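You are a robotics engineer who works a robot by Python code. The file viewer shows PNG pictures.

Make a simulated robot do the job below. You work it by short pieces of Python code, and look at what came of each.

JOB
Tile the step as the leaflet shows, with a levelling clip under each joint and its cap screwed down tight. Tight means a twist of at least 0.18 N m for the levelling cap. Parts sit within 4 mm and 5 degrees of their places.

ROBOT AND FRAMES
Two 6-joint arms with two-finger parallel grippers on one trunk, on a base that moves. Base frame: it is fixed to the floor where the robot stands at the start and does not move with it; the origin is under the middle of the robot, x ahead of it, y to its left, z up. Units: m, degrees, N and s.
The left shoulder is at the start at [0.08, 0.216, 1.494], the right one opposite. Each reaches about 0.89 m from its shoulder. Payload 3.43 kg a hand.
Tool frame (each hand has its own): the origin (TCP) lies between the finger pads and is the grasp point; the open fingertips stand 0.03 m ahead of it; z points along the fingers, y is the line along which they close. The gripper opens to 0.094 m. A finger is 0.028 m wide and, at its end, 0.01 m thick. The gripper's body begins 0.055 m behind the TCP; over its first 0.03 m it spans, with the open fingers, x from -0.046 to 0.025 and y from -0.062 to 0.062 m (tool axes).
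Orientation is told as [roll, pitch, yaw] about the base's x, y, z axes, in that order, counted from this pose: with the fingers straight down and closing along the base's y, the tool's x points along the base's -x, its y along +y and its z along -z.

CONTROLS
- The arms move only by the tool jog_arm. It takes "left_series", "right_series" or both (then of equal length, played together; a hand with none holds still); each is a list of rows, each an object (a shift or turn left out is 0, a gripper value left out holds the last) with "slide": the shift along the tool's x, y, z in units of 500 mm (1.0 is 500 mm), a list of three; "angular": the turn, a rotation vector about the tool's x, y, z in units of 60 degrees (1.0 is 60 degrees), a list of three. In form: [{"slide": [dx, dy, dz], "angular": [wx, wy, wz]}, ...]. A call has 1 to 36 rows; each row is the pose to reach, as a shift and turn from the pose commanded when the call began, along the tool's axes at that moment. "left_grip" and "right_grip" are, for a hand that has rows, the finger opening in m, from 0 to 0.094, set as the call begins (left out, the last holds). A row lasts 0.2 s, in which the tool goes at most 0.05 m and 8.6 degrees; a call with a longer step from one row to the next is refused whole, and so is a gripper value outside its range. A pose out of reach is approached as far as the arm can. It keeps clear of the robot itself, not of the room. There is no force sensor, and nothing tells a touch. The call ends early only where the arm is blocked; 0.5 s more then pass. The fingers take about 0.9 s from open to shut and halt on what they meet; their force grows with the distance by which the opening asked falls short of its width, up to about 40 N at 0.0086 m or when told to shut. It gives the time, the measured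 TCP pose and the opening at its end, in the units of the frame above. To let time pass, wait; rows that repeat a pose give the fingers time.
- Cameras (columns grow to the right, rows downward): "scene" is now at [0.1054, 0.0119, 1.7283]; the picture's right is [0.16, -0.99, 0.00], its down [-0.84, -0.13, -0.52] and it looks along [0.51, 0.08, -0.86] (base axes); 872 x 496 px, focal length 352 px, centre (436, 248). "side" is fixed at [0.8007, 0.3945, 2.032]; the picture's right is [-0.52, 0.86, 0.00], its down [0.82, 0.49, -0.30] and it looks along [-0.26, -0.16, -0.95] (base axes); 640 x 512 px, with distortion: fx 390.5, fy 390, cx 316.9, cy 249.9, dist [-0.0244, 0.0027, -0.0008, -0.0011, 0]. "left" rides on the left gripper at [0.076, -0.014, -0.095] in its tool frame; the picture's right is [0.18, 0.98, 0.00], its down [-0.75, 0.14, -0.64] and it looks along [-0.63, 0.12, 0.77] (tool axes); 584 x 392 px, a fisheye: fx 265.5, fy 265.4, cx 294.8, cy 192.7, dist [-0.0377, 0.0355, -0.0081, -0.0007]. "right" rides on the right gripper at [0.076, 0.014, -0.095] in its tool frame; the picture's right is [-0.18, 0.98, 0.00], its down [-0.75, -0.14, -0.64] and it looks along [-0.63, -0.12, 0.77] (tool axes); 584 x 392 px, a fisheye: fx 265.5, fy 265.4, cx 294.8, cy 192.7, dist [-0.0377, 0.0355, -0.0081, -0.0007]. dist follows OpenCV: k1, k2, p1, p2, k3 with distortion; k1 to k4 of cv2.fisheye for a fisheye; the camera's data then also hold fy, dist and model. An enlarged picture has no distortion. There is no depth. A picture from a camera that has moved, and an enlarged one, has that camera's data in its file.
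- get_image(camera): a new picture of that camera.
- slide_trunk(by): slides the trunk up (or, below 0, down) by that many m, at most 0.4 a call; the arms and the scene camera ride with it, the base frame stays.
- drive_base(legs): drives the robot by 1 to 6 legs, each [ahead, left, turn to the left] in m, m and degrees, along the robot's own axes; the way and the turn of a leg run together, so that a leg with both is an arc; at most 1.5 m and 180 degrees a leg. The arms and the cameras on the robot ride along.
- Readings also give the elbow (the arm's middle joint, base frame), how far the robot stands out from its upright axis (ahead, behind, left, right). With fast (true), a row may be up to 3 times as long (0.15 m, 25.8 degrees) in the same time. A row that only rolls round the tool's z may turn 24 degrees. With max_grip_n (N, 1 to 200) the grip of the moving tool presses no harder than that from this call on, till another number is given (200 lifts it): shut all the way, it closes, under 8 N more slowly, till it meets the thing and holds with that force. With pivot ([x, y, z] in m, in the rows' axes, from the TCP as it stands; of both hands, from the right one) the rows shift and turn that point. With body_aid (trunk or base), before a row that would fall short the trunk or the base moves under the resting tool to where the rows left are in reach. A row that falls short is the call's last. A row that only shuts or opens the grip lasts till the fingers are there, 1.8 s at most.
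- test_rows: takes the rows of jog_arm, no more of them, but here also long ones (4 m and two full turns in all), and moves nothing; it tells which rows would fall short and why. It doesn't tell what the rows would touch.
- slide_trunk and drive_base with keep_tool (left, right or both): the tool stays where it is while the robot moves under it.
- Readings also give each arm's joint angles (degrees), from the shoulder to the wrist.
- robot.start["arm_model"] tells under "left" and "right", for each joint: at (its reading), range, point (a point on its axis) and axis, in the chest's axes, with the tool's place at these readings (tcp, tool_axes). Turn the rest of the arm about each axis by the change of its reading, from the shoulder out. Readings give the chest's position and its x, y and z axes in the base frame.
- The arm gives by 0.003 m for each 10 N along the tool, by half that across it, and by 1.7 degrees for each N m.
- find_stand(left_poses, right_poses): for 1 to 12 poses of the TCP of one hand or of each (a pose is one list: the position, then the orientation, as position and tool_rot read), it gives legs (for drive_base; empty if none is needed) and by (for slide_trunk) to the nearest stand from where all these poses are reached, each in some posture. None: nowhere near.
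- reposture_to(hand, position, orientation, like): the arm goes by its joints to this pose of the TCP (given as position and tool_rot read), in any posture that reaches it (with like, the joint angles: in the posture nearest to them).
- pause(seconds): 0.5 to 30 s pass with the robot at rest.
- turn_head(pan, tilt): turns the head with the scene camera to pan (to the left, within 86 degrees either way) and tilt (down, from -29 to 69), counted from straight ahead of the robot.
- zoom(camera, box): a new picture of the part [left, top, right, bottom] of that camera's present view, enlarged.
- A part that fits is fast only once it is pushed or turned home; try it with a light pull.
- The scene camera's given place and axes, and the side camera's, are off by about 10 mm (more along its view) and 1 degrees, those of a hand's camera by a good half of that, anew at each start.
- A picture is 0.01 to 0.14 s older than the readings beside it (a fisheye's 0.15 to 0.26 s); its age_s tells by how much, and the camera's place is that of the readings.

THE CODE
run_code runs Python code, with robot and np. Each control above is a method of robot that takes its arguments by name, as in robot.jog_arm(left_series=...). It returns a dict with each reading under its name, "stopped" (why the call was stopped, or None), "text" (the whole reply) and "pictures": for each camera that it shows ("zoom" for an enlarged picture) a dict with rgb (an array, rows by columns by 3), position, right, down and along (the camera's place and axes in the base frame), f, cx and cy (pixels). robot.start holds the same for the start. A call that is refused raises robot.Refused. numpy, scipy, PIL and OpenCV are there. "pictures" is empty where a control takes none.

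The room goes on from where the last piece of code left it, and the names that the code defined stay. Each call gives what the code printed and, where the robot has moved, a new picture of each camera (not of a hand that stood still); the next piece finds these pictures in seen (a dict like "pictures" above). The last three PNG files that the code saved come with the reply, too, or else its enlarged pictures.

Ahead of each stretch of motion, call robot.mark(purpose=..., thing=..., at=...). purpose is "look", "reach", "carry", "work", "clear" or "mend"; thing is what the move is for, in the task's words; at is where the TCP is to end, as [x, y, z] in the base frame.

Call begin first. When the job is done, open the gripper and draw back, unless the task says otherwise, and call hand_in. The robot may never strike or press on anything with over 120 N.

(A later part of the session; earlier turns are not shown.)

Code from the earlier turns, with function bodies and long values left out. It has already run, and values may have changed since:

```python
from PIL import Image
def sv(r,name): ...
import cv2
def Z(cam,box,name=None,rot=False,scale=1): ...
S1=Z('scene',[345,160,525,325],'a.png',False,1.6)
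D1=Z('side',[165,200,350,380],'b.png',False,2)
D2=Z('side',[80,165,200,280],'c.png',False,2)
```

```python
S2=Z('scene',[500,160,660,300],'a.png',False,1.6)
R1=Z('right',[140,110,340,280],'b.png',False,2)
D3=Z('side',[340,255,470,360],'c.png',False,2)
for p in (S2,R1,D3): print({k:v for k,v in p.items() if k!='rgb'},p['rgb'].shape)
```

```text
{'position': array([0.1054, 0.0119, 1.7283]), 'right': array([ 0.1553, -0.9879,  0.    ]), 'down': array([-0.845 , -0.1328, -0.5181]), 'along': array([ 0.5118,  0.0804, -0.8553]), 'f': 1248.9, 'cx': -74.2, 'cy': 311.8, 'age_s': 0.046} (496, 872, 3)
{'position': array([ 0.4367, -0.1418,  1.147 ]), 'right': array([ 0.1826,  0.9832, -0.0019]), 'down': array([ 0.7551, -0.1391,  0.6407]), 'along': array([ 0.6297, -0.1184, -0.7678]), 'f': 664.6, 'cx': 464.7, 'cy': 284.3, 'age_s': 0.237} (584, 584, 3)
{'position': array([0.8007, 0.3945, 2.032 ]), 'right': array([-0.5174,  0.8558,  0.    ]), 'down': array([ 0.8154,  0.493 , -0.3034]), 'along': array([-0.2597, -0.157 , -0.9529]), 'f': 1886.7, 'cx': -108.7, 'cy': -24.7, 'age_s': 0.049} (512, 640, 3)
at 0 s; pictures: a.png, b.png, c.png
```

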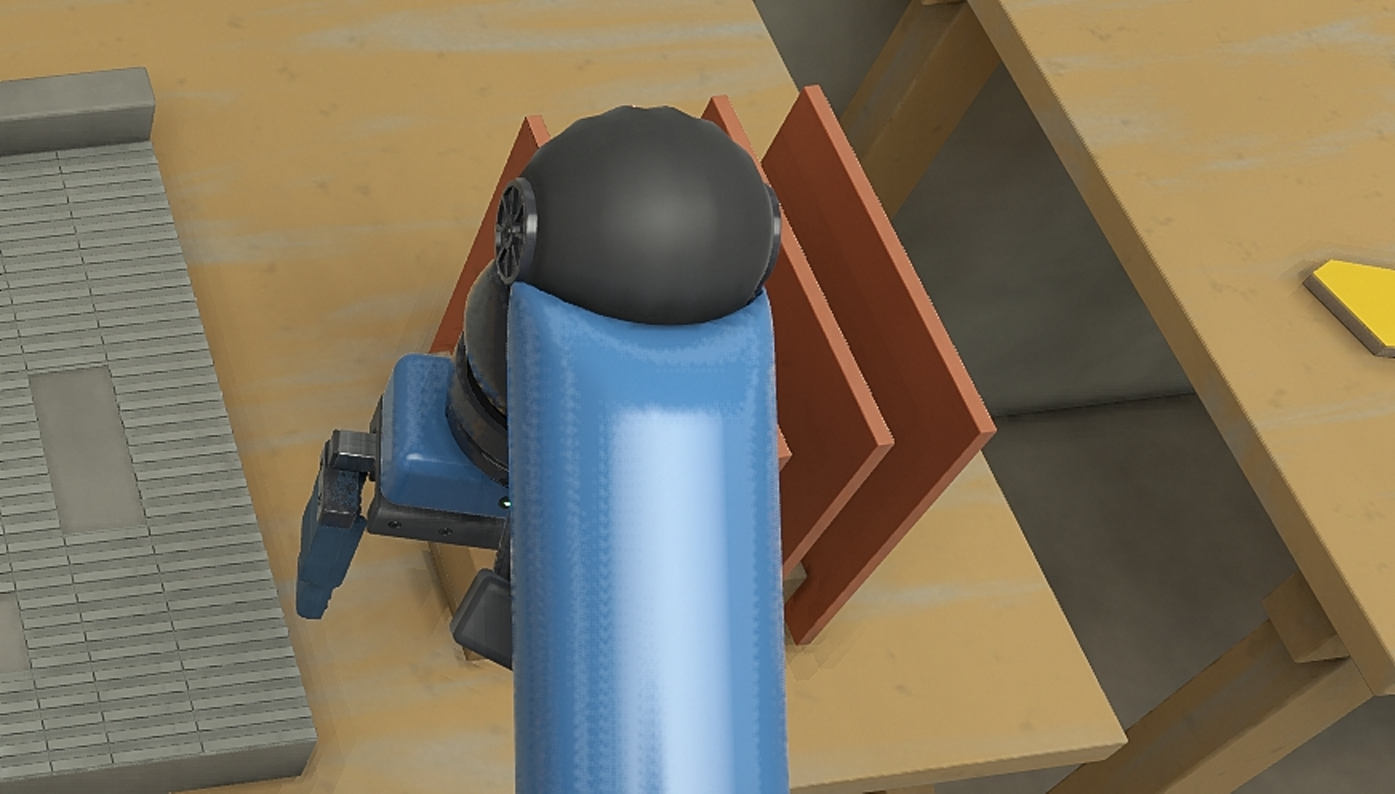

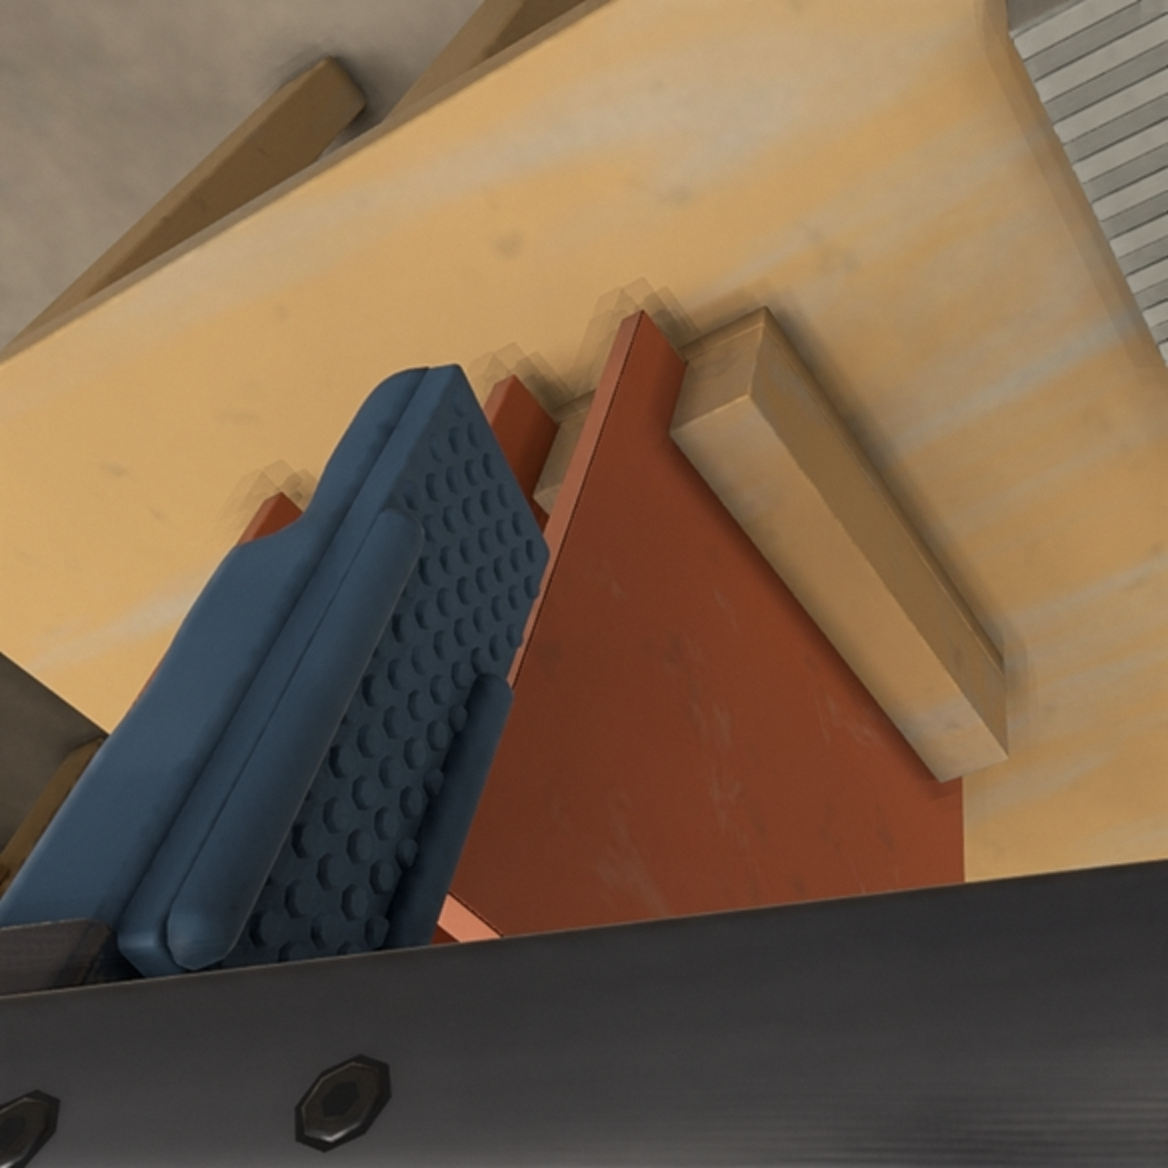

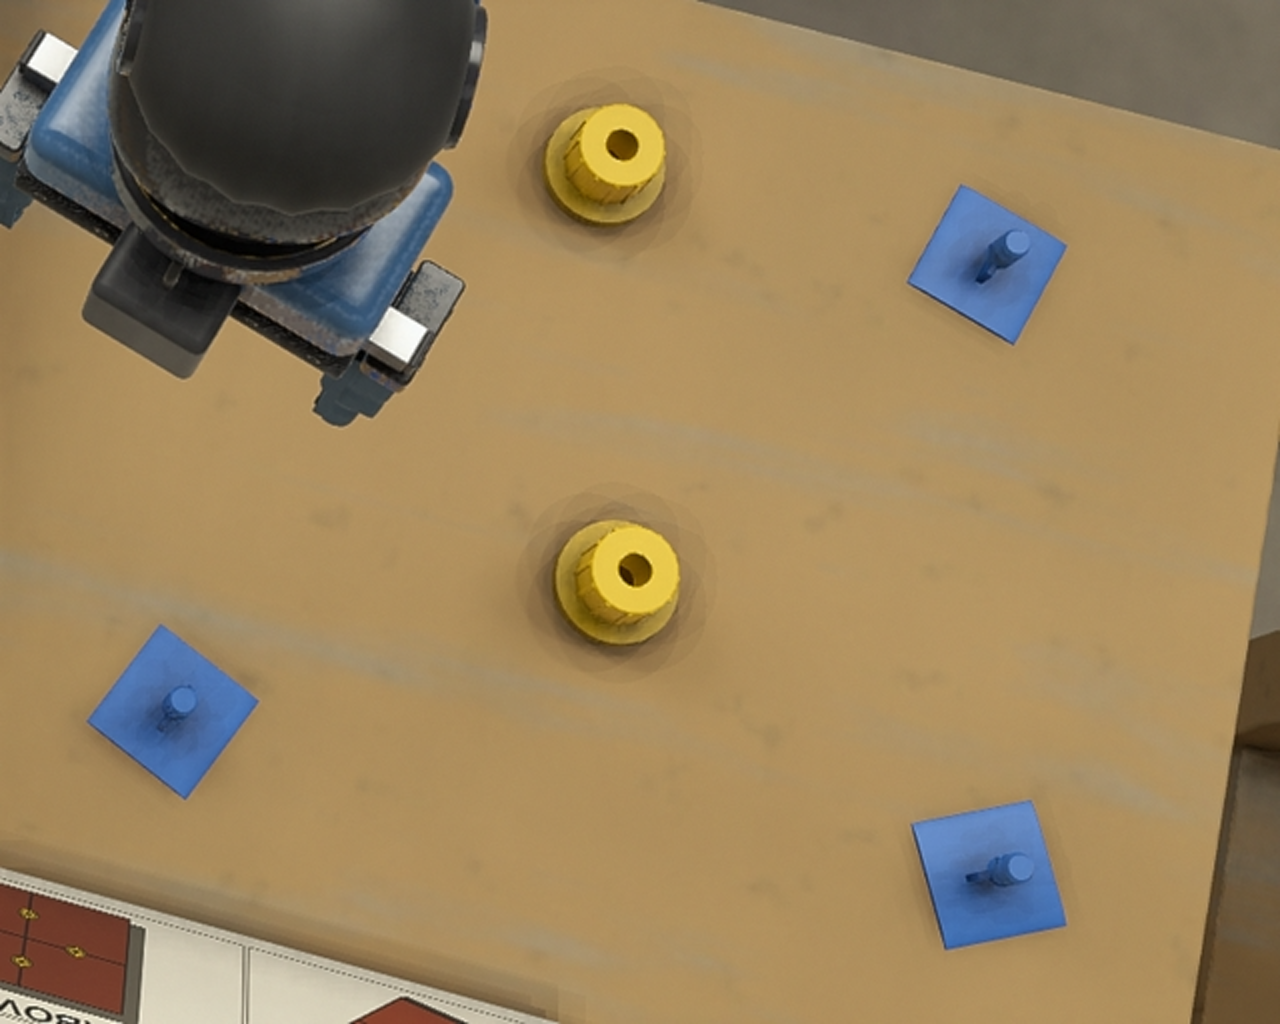

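```python
from scipy.spatial.transform import Rotation as Rot
from scipy.optimize import least_squares
np.set_printoptions(precision=4,suppress=True,linewidth=160)
def camR(p):
    R=np.stack([p['right'],p['down'],p['along']],1).astype(float)
    u,s,vt=np.linalg.svd(R); return u@vt
def ray(p,uv,s=1):
    u=(uv[0]+0.5)/s-0.5; v=(uv[1]+0.5)/s-0.5
    d=np.array([(u-p['cx'])/p['f'],(v-p['cy'])/p['f'],1.0])
    d=camR(p)@d
    return np.array(p['position'],float),d/np.linalg.norm(d)
def tri(rays):
    A=np.zeros((3,3));b=np.zeros(3)
    for o,d in rays:
        M=np.eye(3)-np.outer(d,d);A+=M;b+=M@o
    x=np.linalg.solve(A,b)
    return x,[np.linalg.norm(np.cross(x-o,d)) for o,d in rays]
def onz(r,z):
    o,d=r; return o+d*(z-o[2])/d[2]
pts={'bedFR':((1071,626),(434,76)),'lwFL':((331,700),(1120,236)),'lwFR':((386,695),(1070,225)),'lwBL':((314,121),(922,981)),'lwBR':((359,117),(868,965)),
'bwRB':((926,57),(159,764)),'bwRF':((934,86),(177,711)),
'pB_BL':((611,248),(652,681)),'pB_BR':((762,233),(476,637)),'pB_FR':((772,286),(501,562)),'pB_FL':((618,301),(676,605)),
'pL_BL':((507,354),(822,586)),'pL_BR':((577,347),(746,568)),'pL_FR':((593,486),(797,398)),'pL_FL':((520,494),(871,415)),
'pR_BL':((828,318),(469,490)),'pR_BR':((896,311),(396,471)),'pR_FR':((927,446),(452,309)),'pR_FL':((858,453),(524,323)),
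'pF_BL':((650,520),(763,331)),'pF_BR':((817,502),(594,289)),'pF_FR':((830,567),(617,218)),'pF_FL':((657,588),(785,260))}
for k,(a,b) in pts.items():
    print(k,*tri([ray(S1,a,1.6),ray(D1,b,2)]))
for k,(a,b) in {'t4far':((812,87),(188,665)),'t4near':((987,433),(445,116)),'t3far':((718,96),(322,700)),'t3near':((885,445),(573,149)),'t1far':((534,116),(596,775))}.items():
    print(k,*tri([ray(S2,a,1.6),ray(D2,b,2)]))
R2=Z('right',[300,10,560,250],'a.png',False,2)
L1=Z('left',[20,10,280,250],'b.png',False,2)
L2=Z('left',[300,30,520,160],'c.png',False,2)
```

```text
bedFR [ 0.5328 -0.1338  0.8486] [np.float64(0.0018962592392043267), np.float64(0.0018962592392043085)]
lwFL [0.4175 0.2599 0.8705] [np.float64(0.0037684742957301304), np.float64(0.0037684742957302692)]
lwFR [0.4257 0.2323 0.868 ] [np.float64(0.0035061624224360603), np.float64(0.003506162422436193)]
lwBL [0.8097 0.3756 0.8755] [np.float64(0.006848847881830533), np.float64(0.006848847881830385)]
lwBR [0.8176 0.3478 0.8753] [np.float64(0.006171902847069318), np.float64(0.00617190284706941)]
bwRB [ 0.9233 -0.0158  0.8809] [np.float64(0.0043238403157575935), np.float64(0.004323840315757585)]
bwRF [ 0.8969 -0.0235  0.8825] [np.float64(0.004564622113098575), np.float64(0.004564622113098592)]
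pB_BL [0.7562 0.1702 0.8485] [np.float64(0.0043231279476009235), np.float64(0.0043231279476010935)]
pB_BR [0.7857 0.0756 0.8456] [np.float64(0.004117580937244125), np.float64(0.0041175809372440845)]
pB_FR [0.7453 0.0635 0.8445] [np.float64(0.004130414179055684), np.float64(0.00413041417905565)]
pB_FL [0.7158 0.1584 0.8481] [np.float64(0.004099795489521058), np.float64(0.004099795489521046)]
pL_BL [0.6662 0.2197 0.8466] [np.float64(0.004039115052939595), np.float64(0.0040391150529395835)]
pL_BR [0.6793 0.1785 0.8444] [np.float64(0.003546142371697821), np.float64(0.0035461423716978096)]
pL_FR [0.5842 0.1502 0.8419] [np.float64(0.0034779894822318295), np.float64(0.0034779894822318737)]
pL_FL [0.5713 0.1914 0.8439] [np.float64(0.003946937003989277), np.float64(0.003946937003989352)]
pR_BL [0.7224 0.026  0.8488] [np.float64(0.0030138592628381378), np.float64(0.00301385926283825)]
pR_BR [ 0.7346 -0.0153  0.848 ] [np.float64(0.002335095769989184), np.float64(0.0023350957699892374)]
pR_FR [ 0.642  -0.0441  0.8431] [np.float64(0.0028476903283426347), np.float64(0.0028476903283426616)]
pR_FL [ 0.6282 -0.0033  0.8471] [np.float64(0.0029111972263949557), np.float64(0.002911197226395043)]
pF_BL [0.5632 0.1131 0.8477] [np.float64(0.0021167295192897483), np.float64(0.002116729519289809)]
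pF_BR [0.5914 0.0178 0.8457] [np.float64(0.002084519411556301), np.float64(0.0020845194115564833)]
pF_FR [0.5497 0.0052 0.8464] [np.float64(0.0019890642732418844), np.float64(0.0019890642732419512)]
pF_FL [0.5211 0.1013 0.8467] [np.float64(0.0026316305479042804), np.float64(0.0026316305479042188)]
t4far [ 0.8244 -0.3232  1.02  ] [np.float64(0.0016876014866983697), np.float64(0.001687601486698108)]
t4near [ 0.6356 -0.3801  1.0189] [np.float64(0.0011036452299026775), np.float64(0.0011036452299025552)]
t3far [ 0.8116 -0.2791  1.0205] [np.float64(0.002182336550531896), np.float64(0.0021823365505320167)]
t3near [ 0.6232 -0.337   1.0182] [np.float64(0.001064480441875887), np.float64(0.0010644804418758079)]
t1far [ 0.7868 -0.193   1.0185] [np.float64(0.001520193211724354), np.float64(0.0015201932117245285)]
at 0 s; pictures: a.png, b.png, c.png
```

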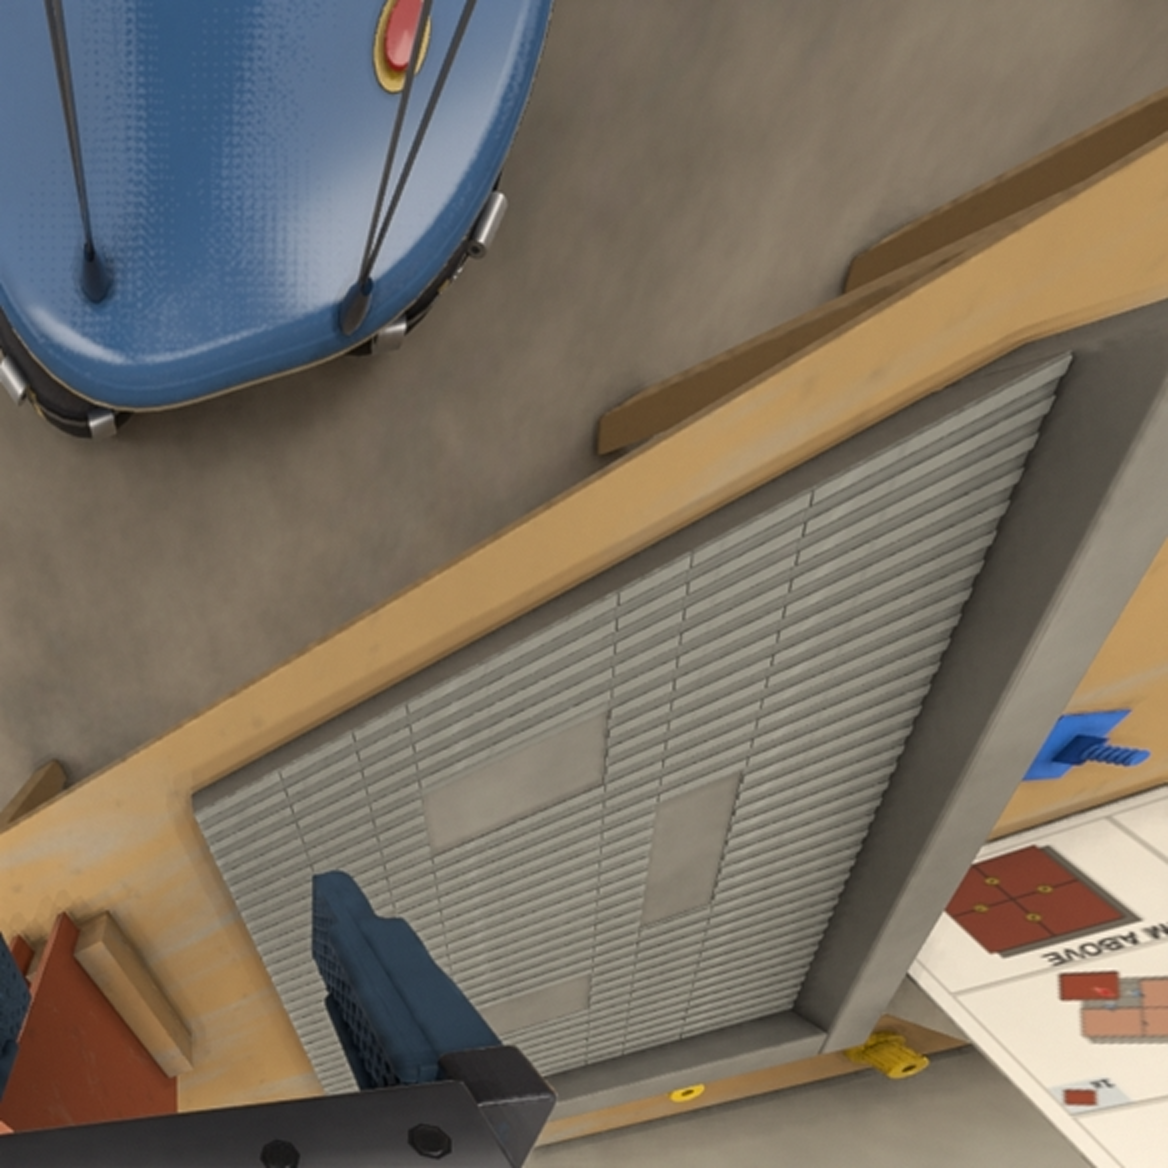

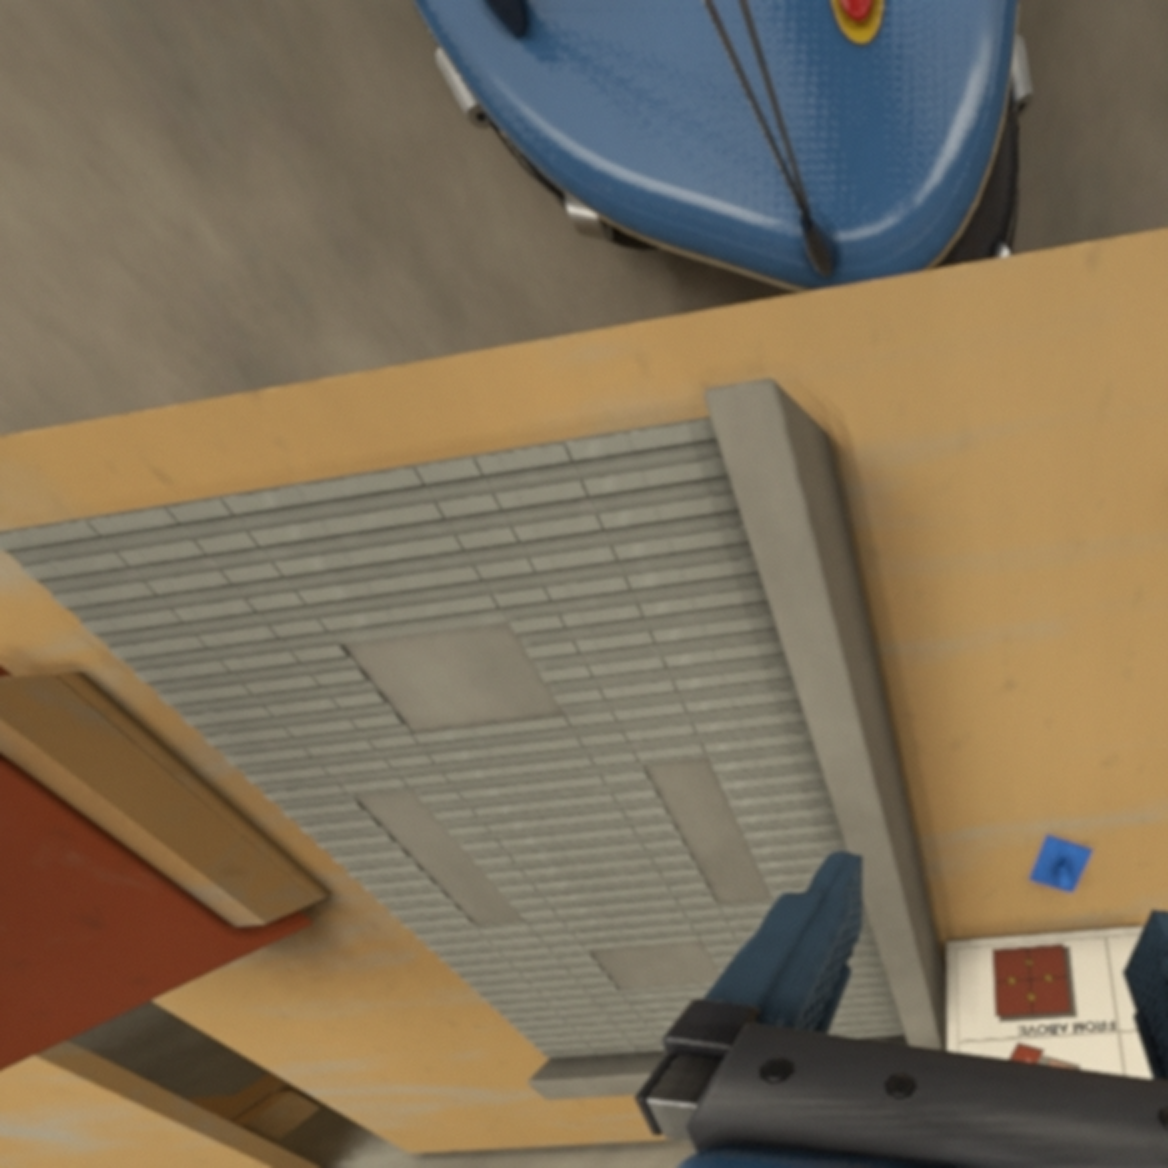

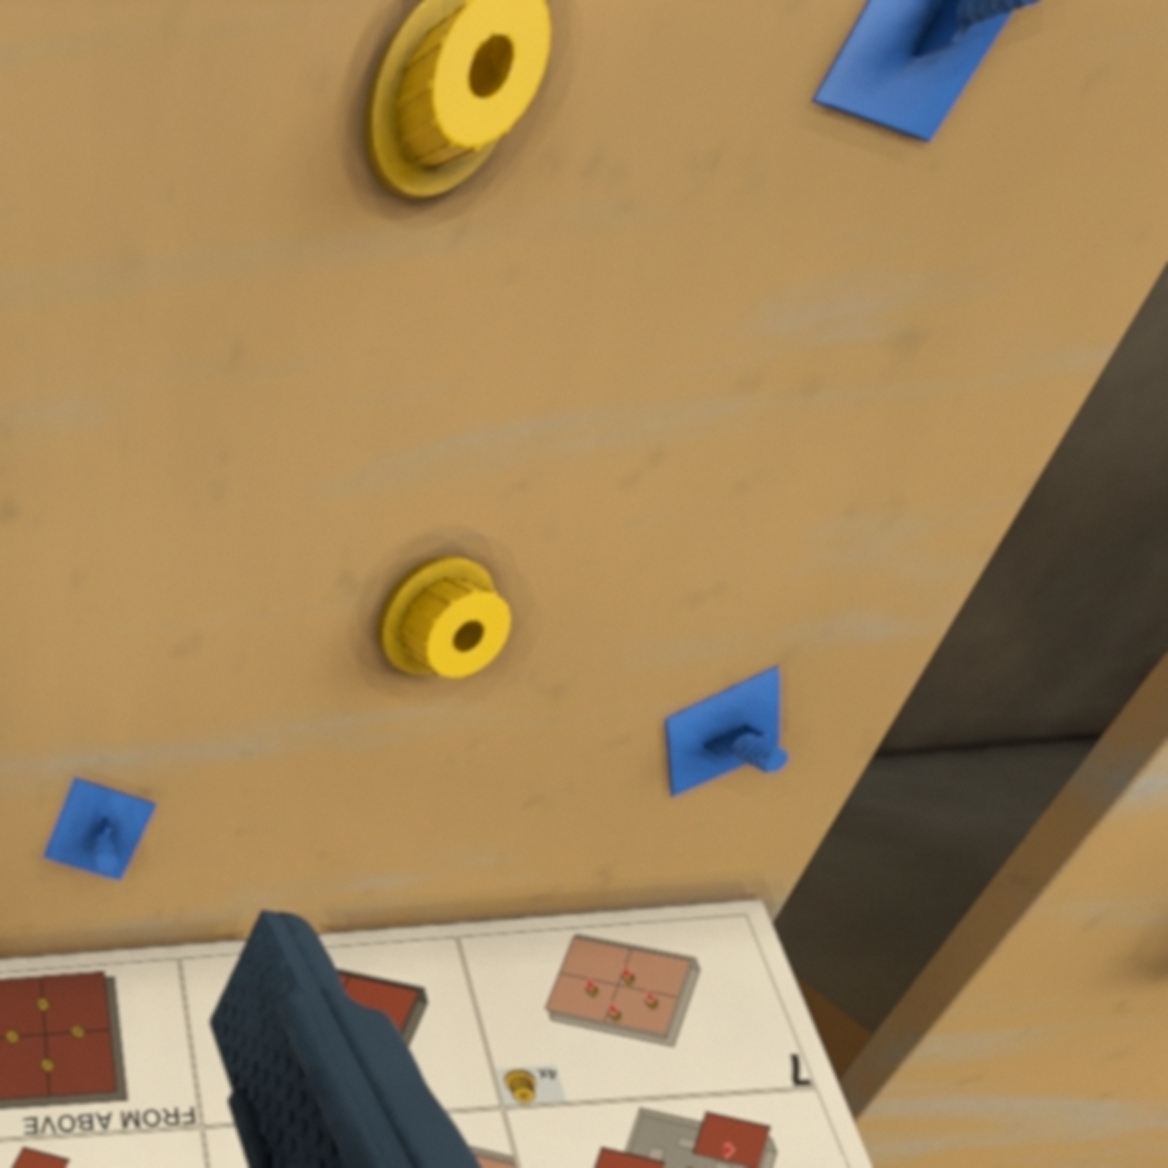

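```python
views={}
def addview(name,cam,p,s=1): views[name]=dict(cam=cam,p=p,s=s,R=camR(p),o=np.array(p['position'],float))
for n,c,p,s in [('S1','scene',S1,1.6),('S2','scene',S2,1.6),('D1','side',D1,2),('D2','side',D2,2),('D3','side',D3,2),('R1','right',R1,2),('R2','right',R2,2),('L1','left',L1,2),('L2','left',L2,2)]: addview(n,c,p,s)
obs=[]
for k,(a,b) in pts.items(): obs+= [('S1',k,a),('D1',k,b)]
for k,a in {'bedFR':(193,796),'bedFL':(1072,351),'corner':(795,1010),'pF_FR':(422,796),'pF_FL':(608,706),'pF_BL':(604,779),'pF_BR':(433,852),'pL_FR':(660,795),'pL_FL':(742,771),'pL_BL':(714,908),'pL_BR':(641,928),'pB_FL':(589,976),'pB_BL':(587,1008)}.items(): obs.append(('R2',k,a))
for k,a in {'lwFR':(706,389),'lwFL':(772,379),'pF_FR':(340,645),'pF_FL':(507,622),'pF_BL':(562,716),'pF_BR':(413,732),'pL_FR':(646,764),'pL_FL':(708,757),'pL_BL':(769,901),'pL_BR':(720,905),'pR_FR':(356,797),'pR_FL':(409,790),'pR_BL':(524,923),'pR_BR':(478,927),'pB_FR':(590,951),'pB_BR':(622,991),'bwRF':(531,1081),'bwRB':(556,1098)}.items(): obs.append(('L1',k,a))
obs+=[('S1','bedFL',(397,711)),('S1','corner',(368,178)),('S1','botFR',(1060,656)),('S1','botFL',(354,749)),('L1','botFL',(829,432))]
for v,l in {'R2':[(279,772),(354,731),(407,705),(618,594),(691,553),(813,490)],'L1':[(88,519),(168,507),(222,497),(416,467),(477,457),(566,443)],'S1':[(975,637),(899,647),(848,655),(671,677),(618,685),(538,694)],'D1':[(526,99),(598,117),(647,129),(811,172),(861,186),(935,206)]}.items():
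    for i,a in enumerate(l): obs.append((v,'seam%d'%i,a))
for k,(a,b) in {'t4far':((812,87),(188,665)),'t4near':((987,433),(445,116)),'t3far':((718,96),(322,700)),'t3near':((885,445),(573,149)),'t1far':((534,116),(596,775))}.items(): obs+=[('S2',k,a),('D2',k,b)]
obs+=[('D2','rkFL',(1056,480)),('D2','rkFR',(990,463)),('D2','rkBL',(898,879)),('D2','rkBR',(830,861)),('D2','rkFLb',(1095,529)),('D2','rkBLb',(941,913)),
('R1','rkFL',(750,393)),('R1','rkFR',(670,432)),('R1','rkBL',(1008,757)),('R1','rkBR',(943,783)),('R1','rkFLb',(767,307)),('R1','rkBLb',(1005,662)),('D2','t1nb',(1038,453)),('R1','t1nb',(643,311))]
obs+=[('D3','c1a',(161,625)),('D3','c1b',(258,702)),('D3','c1c',(185,799)),('D3','c1d',(87,721)),('L2','c1a',(75,777)),('L2','c1b',(157,802)),('L2','c1c',(120,881)),('L2','c1d',(44,857)),
('S1','c1a',(178,448)),('S1','c1b',(121,434)),('S1','c1d',(203,397)),
('D3','c2a',(912,824)),('D3','c2b',(1032,800)),('D3','c2c',(1067,925)),('D3','c2d',(946,949)),('L2','c2a',(665,719)),('L2','c2b',(779,665)),('L2','c2d',(671,797)),
('D3','k2',(635,570)),('L2','k2',(468,635)),('D3','k1',(622,145)),('L2','k1',(491,65)),('D3','c3a',(908,282)),('D3','c3b',(1014,344)),('L2','c3a',(814,100)),('L2','c3b',(929,141))]
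# step model: frame origin at inner corner, u = deep, v = left
P0=dict(ox=0.79,oy=0.34,yaw=16.5,zb=0.848,zt=0.82,zw=0.876,W=0.028,Lu=0.38,Lv=0.38,v1=-0.09,v2=-0.135,v3=-0.16,v4=-0.26,v5=-0.285,v6=-0.33,u1=-0.09,u2=-0.135,u3=-0.16,u4=-0.26,u5=-0.285,u6=-0.33)
def T2B(q,P=None):
    P=P or PM; a=np.radians(P['yaw']); q=np.asarray(q,float)
    return np.array([P['ox']+np.cos(a)*q[0]-np.sin(a)*q[1],P['oy']+np.sin(a)*q[0]+np.cos(a)*q[1],q[2]])
def B2T(x,P=None):
    P=P or PM; a=np.radians(P['yaw']); dx=x[0]-P['ox']; dy=x[1]-P['oy']
    return np.array([np.cos(a)*dx+np.sin(a)*dy,-np.sin(a)*dx+np.cos(a)*dy,x[2]])
def model(P):
    g=P; zb,zw,zt,W,Lu,Lv=[g[k] for k in ('zb','zw','zt','W','Lu','Lv')]
    m={'bedFR':(-Lu,-Lv,zb),'bedFL':(-Lu,0,zb),'corner':(0,0,zb),'botFR':(-Lu,-Lv,zt),'botFL':(-Lu,W,zt),'lwFL':(-Lu,W,zw),'lwFR':(-Lu,0,zw),'lwBL':(W,W,zw),'lwBR':(W,0,zw),'bwRB':(W,-Lv,zw),'bwRF':(0,-Lv,zw),'wcorner':(0,0,zw)}
    for n,(ub,uf,vl,vr) in {'pB':('u1','u2','v3','v4'),'pF':('u5','u6','v3','v4'),'pL':('u3','u4','v1','v2'),'pR':('u3','u4','v5','v6')}.items():
        m[n+'_BL']=(g[ub],g[vl],zb);m[n+'_BR']=(g[ub],g[vr],zb);m[n+'_FL']=(g[uf],g[vl],zb);m[n+'_FR']=(g[uf],g[vr],zb)
    for i in range(6): m['seam%d'%i]=(-Lu,g['v%d'%(6-i)],zb)
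    return {k:T2B(v,P) for k,v in m.items()}
CAMS=['scene','side','left','right']
ERR={c:np.zeros(6) for c in CAMS}; VERR={}
def pose(v,E=None,ve=None):
    e=(E or ERR)[v['cam']]
    if ve is not None: e=e+ve
    return v['o']+v['R']@e[:3], v['R']@Rot.from_rotvec(e[3:]).as_matrix()
def proj(v,X,E=None,ve=None):
    if isinstance(v,str): v=views[v]
    o,R=pose(v,E,ve); c=(np.asarray(X)-o)@R; p=v['p']
    return np.stack([(p['cx']+p['f']*c[...,0]/c[...,2]+0.5)*v['s']-0.5,(p['cy']+p['f']*c[...,1]/c[...,2]+0.5)*v['s']-0.5],-1)
def vray(v,uv):
    if isinstance(v,str): v=views[v]
    o,R=pose(v); p=v['p']; s=v['s']
    d=R@np.array([((uv[0]+0.5)/s-0.5-p['cx'])/p['f'],((uv[1]+0.5)/s-0.5-p['cy'])/p['f'],1]); return o,d/np.linalg.norm(d)
PM=dict(P0)
def BA(ontable=('c1a','c1b','c1c','c1d','c2a','c2b','c2d','c3a','c3b','rkFLb','rkBLb'),show=True):
    global PM,ERR,FP
    keys=list(PM); m=model(PM)
    free=sorted({k for _,k,_ in obs if k not in m and sum(kk==k for _,kk,_ in obs)>1})
    X0=[tri([vray(v,a) for v,kk,a in obs if kk==k])[0] for k in free]
    x0=np.concatenate([[PM[k] for k in keys]]+[ERR[c] for c in CAMS]+X0)
    n=len(keys)
    def un(x):
        P=dict(zip(keys,x[:n])); E={c:x[n+6*i:n+6*i+6] for i,c in enumerate(CAMS)}
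        F={k:x[n+24+3*i:n+27+3*i] for i,k in enumerate(free)}; return P,E,F
    def res(x):
        P,E,F=un(x); m=model(P); m.update(F); r=[]
        for v,k,a in obs:
            if k in m: r+=list((proj(v,m[k],E)-a)/2.0)
        for c in CAMS:
            s=(0.008,0.8) if c in('scene','side') else (0.004,0.45)
            r+=list(E[c][:3]/(np.array([s[0],s[0],s[0]*1.5])))+list(np.degrees(E[c][3:])/s[1])
        for k in ontable:
            if k in F: r.append((F[k][2]-P['zt']-(0.001 if k[0]=='c' else 0))/0.001)
        return np.array(r)
    s=least_squares(res,x0,loss='soft_l1',x_scale='jac')
    PM,ERR,FP=un(s.x); cov=np.linalg.inv(s.jac.T@s.jac)
    if show:
        print('rms',np.sqrt(np.mean(s.fun**2)))
        print({k:(round(float(v),4),round(float(np.sqrt(cov[i,i])),4)) for i,(k,v) in enumerate(PM.items())})
        for c in CAMS: print(c,ERR[c][:3]*1000,np.degrees(ERR[c][3:]))
        for k in FP: print(k,B2T(FP[k]))
BA()
F1=Z('side',[325,340,365,368],'a.png',True,2)
Z('right',[545,95,584,135],'b.png',False,1.5)
```

```text
rms 0.8489034164606732
{'ox': (0.7994, 0.0063), 'oy': (0.3409, 0.0039), 'yaw': (16.6654, 0.3212), 'zb': (0.8305, 0.007), 'zt': (0.7869, 0.0073), 'zw': (0.8597, 0.0068), 'W': (0.0287, 0.0007), 'Lu': (0.3877, 0.0038), 'Lv': (0.3873, 0.0038), 'v1': (-0.081, 0.001), 'v2': (-0.1248, 0.0013), 'v3': (-0.1556, 0.0016), 'v4': (-0.2562, 0.0025), 'v5': (-0.2868, 0.0029), 'v6': (-0.3306, 0.0033), 'u1': (-0.0818, 0.0013), 'u2': (-0.1246, 0.0016), 'u3': (-0.1563, 0.0017), 'u4': (-0.2572, 0.0026), 'u5': (-0.2882, 0.0029), 'u6': (-0.3319, 0.0033)}
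scene [1.7279 6.4232 4.9587] [0.2397 0.3288 0.1855]
side [-1.5046 -2.3627 -9.3655] [-0.348   0.0288 -0.7063]
left [-0.3226  1.615  -5.7386] [-0.5353  0.0543 -0.4774]
right [ 1.5586 -1.0833  7.1833] [ 0.5581 -0.3435  0.3151]
c1a [-0.1693  0.1337  0.7876]
c1b [-0.1535  0.1704  0.7873]
c1c [-0.1164  0.1542  0.788 ]
c1d [-0.1325  0.1178  0.7878]
c2a [-0.1705  0.3842  0.7878]
c2b [-0.1884  0.4208  0.7879]
c2d [-0.1345  0.4017  0.7879]
c3a [-0.3479  0.3516  0.7879]
c3b [-0.3361  0.3898  0.7878]
k1 [-0.3594  0.2432  0.8212]
k2 [-0.2214  0.2751  0.8208]
rkBL [-0.1768 -0.4898  0.8354]
rkBLb [-0.1758 -0.4901  0.7878]
rkBR [-0.1764 -0.515   0.8367]
rkFL [-0.3374 -0.4898  0.8357]
rkFLb [-0.3368 -0.4902  0.7866]
rkFR [-0.3371 -0.5159  0.8361]
t1far [-0.157  -0.5204  1.0006]
t1nb [-0.3572 -0.518   0.7983]
t3far [-0.1572 -0.6131  1.0013]
t3near [-0.3584 -0.6146  0.9992]
t4far [-0.1571 -0.6602  1.0001]
t4near [-0.3586 -0.6609  0.9991]
at 0 s; pictures: a.png, b.png
```

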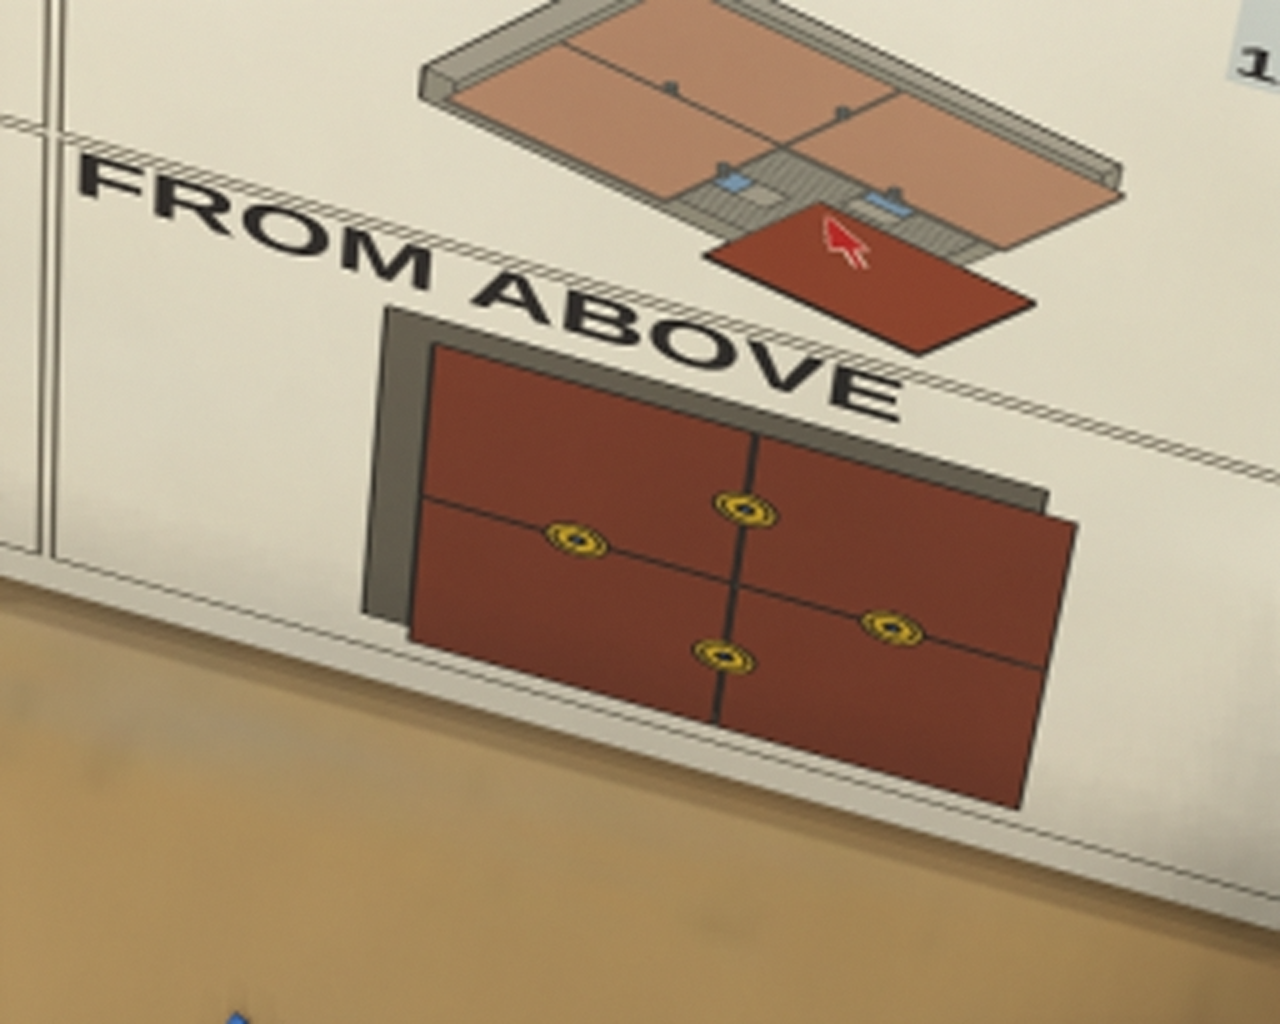

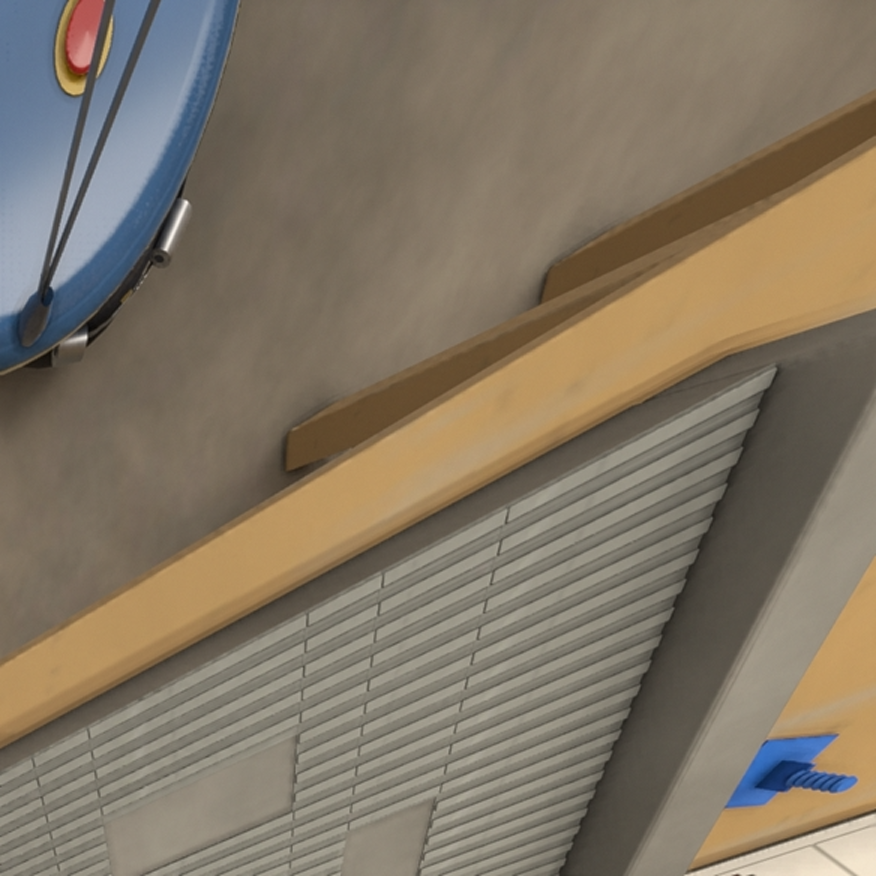

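```python
st0=robot.start
def toolR(rot): return Rot.from_euler('xyz',rot,degrees=True).as_matrix()@np.diag([-1.,1,-1])
def zat(cam,X,half,name=None,s=1,ref=None):
    # zoom on a 3D point
    p=robot.get_image(camera=cam)['pictures'][cam]
    c=(np.asarray(X)-p['position'])@camR(p)
    if p.get('model')=='fisheye':
        uv=cv2.fisheye.projectPoints(c.reshape(1,1,3),np.zeros(3),np.zeros(3),np.array([[p['f'],0,p['cx']],[0,p['fy'],p['cy']],[0,0,1]]),np.array(p['dist']))[0].ravel()
    else:
        uv=cv2.projectPoints(c.reshape(1,1,3),np.zeros(3),np.zeros(3),np.array([[p['f'],0,p['cx']],[0,p.get('fy',p['f']),p['cy']],[0,0,1]]),np.array(p.get('dist',np.zeros(5))))[0].ravel()
    H,W=p['rgb'].shape[:2]
    box=[int(max(0,uv[0]-half)),int(max(0,uv[1]-half)),int(min(W,uv[0]+half)),int(min(H,uv[1]+half))]
    return Z(cam,box,name,False,s)
RF=Z('right',[170,70,430,300],'a.png',False,2)
LF=Z('left',[160,70,430,300],'b.png',False,2)
DF=Z('side',[170,115,250,200],'c.png',False,2)
addview('RF','right',RF,2);addview('LF','left',LF,2);addview('DF','side',DF,2)
for v,h in(('RF','right'),('LF','left'),('DF','right'),('S2','right'),('S1','left'),('D3','left')):
    print(v,[proj(v,np.array(st0[h+'_position'])+toolR(st0[h+'_tool_rot'])@np.array([x,y,0.03])).round() for y in(-0.047,0.047) for x in(-0.007,0.007)])
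```

```text
RF [array([263., 595.]), array([226., 519.]), array([900., 495.]), array([903., 405.])]
LF [array([280., 462.]), array([279., 381.]), array([848., 555.]), array([880., 486.])]
DF [array([431., 702.]), array([466., 658.]), array([744., 887.]), array([779., 842.])]
S2 [array([559., 595.]), array([560., 626.]), array([322., 564.]), array([321., 594.])]
S1 [array([217., 314.]), array([208., 337.]), array([ 37., 291.]), array([ 27., 314.])]
D3 [array([ 24., 185.]), array([ 50., 144.]), array([319., 362.]), array([344., 319.])]
at 0 s; pictures: a.png, b.png, c.png
```

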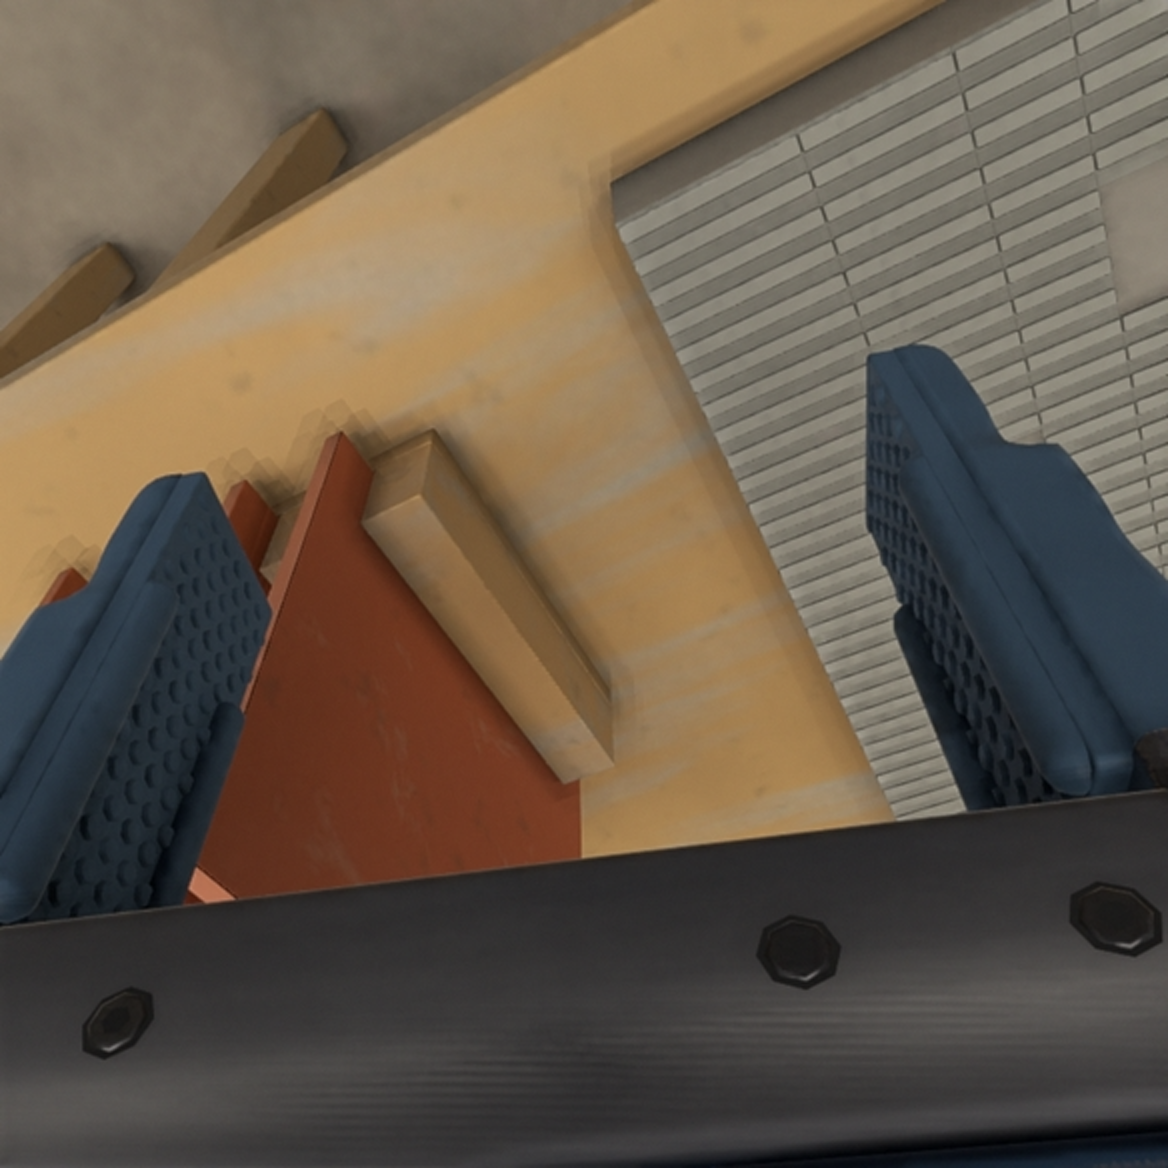

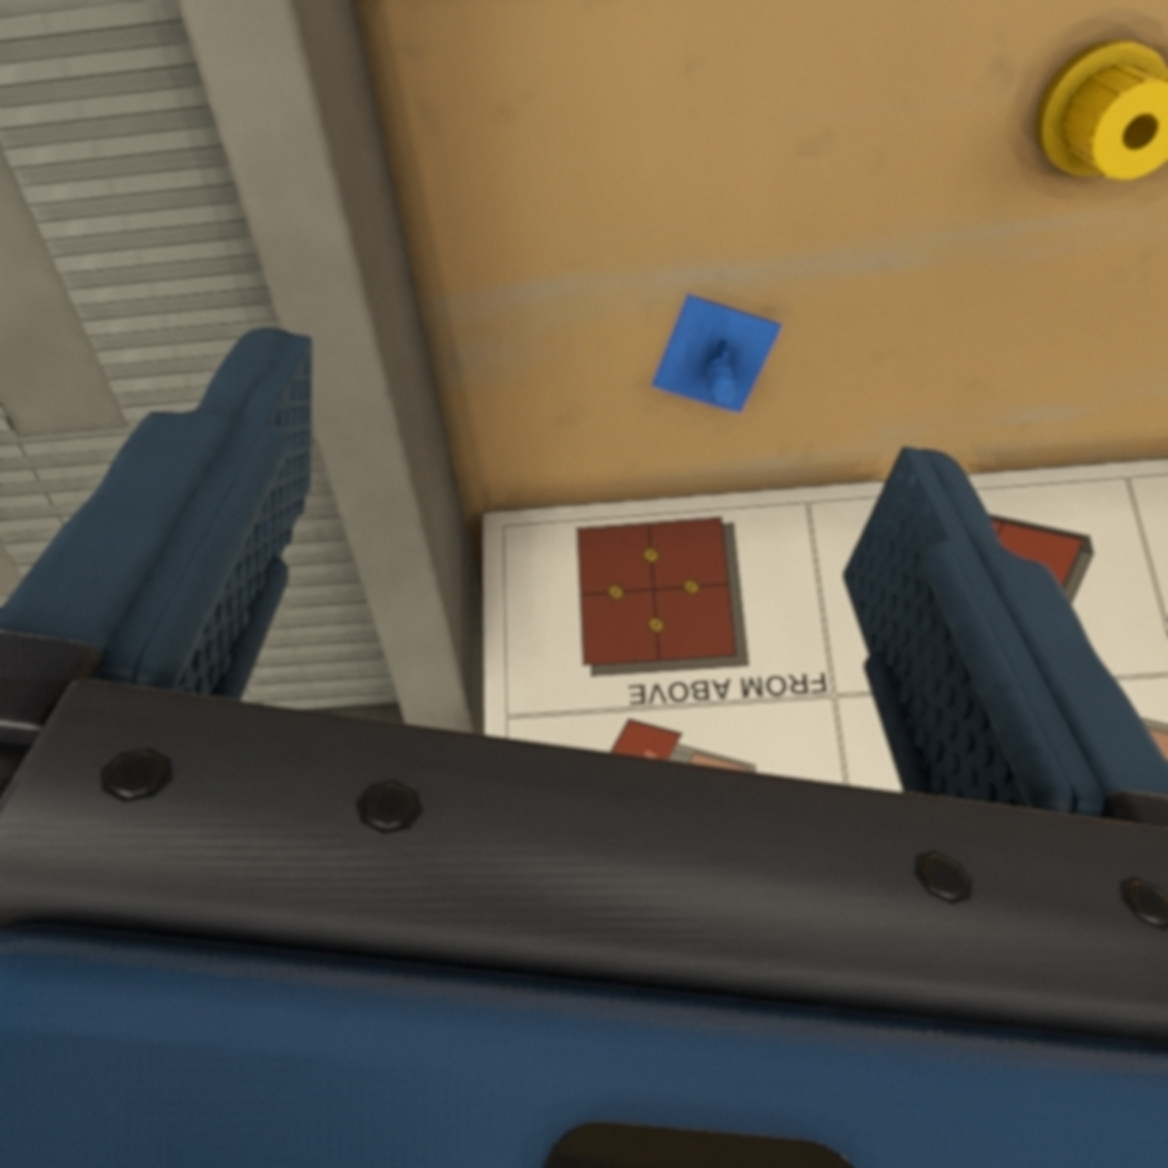

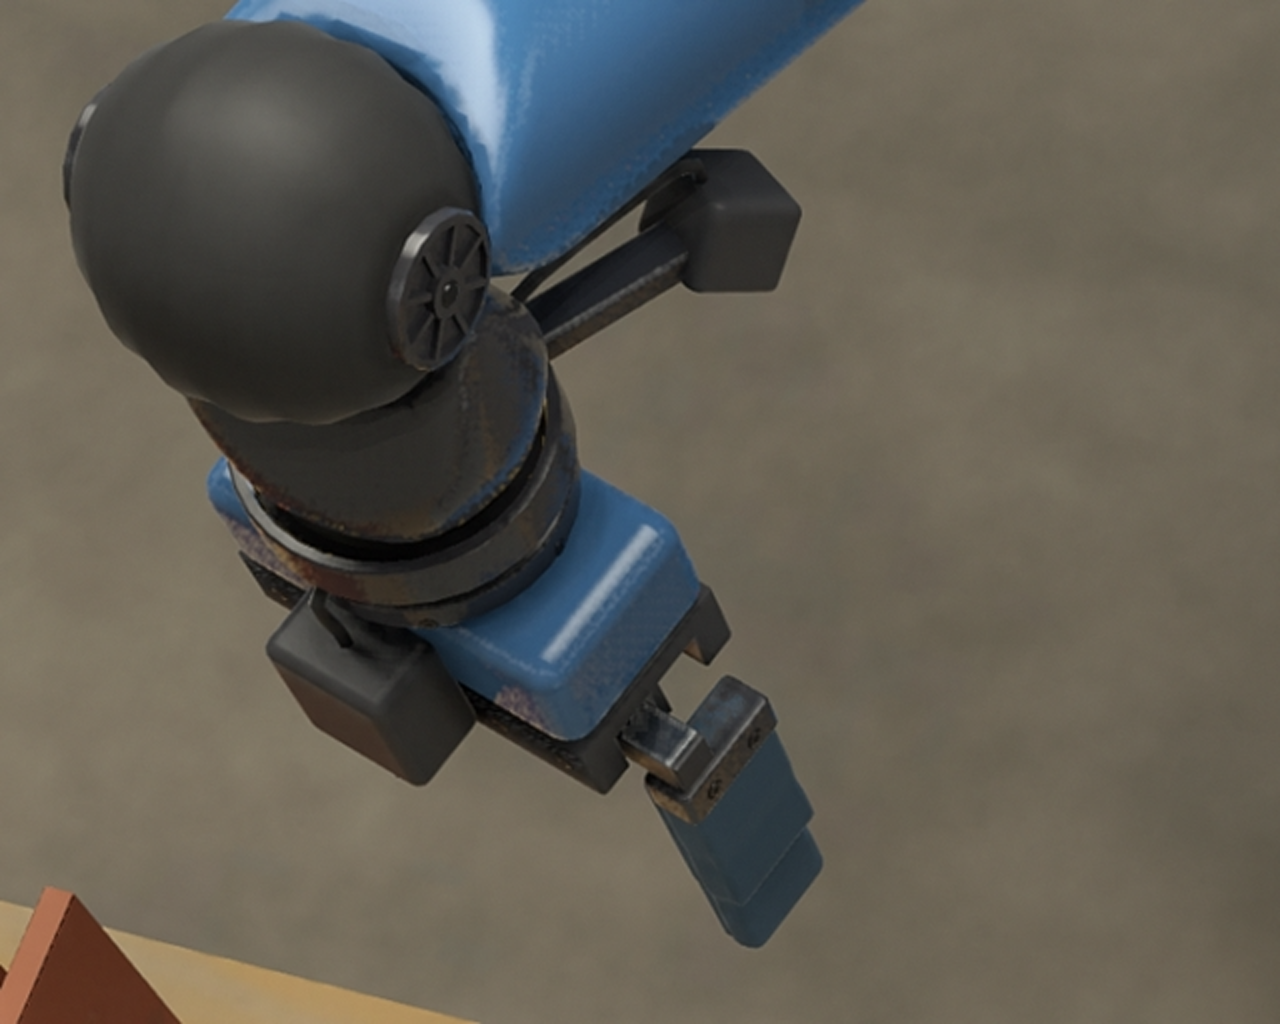

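```python
D4=Z('side',[255,335,495,490],'a.png',False,2); addview('D4','side',D4,2)
S3=Z('scene',[170,110,410,340],'b.png',False,1.6); addview('S3','scene',S3,1.6)
D5=Z('side',[315,410,380,460],'c.png',False,2); addview('D5','side',D5,2)
```

```text
at 0 s; pictures: a.png, b.png, c.png
```

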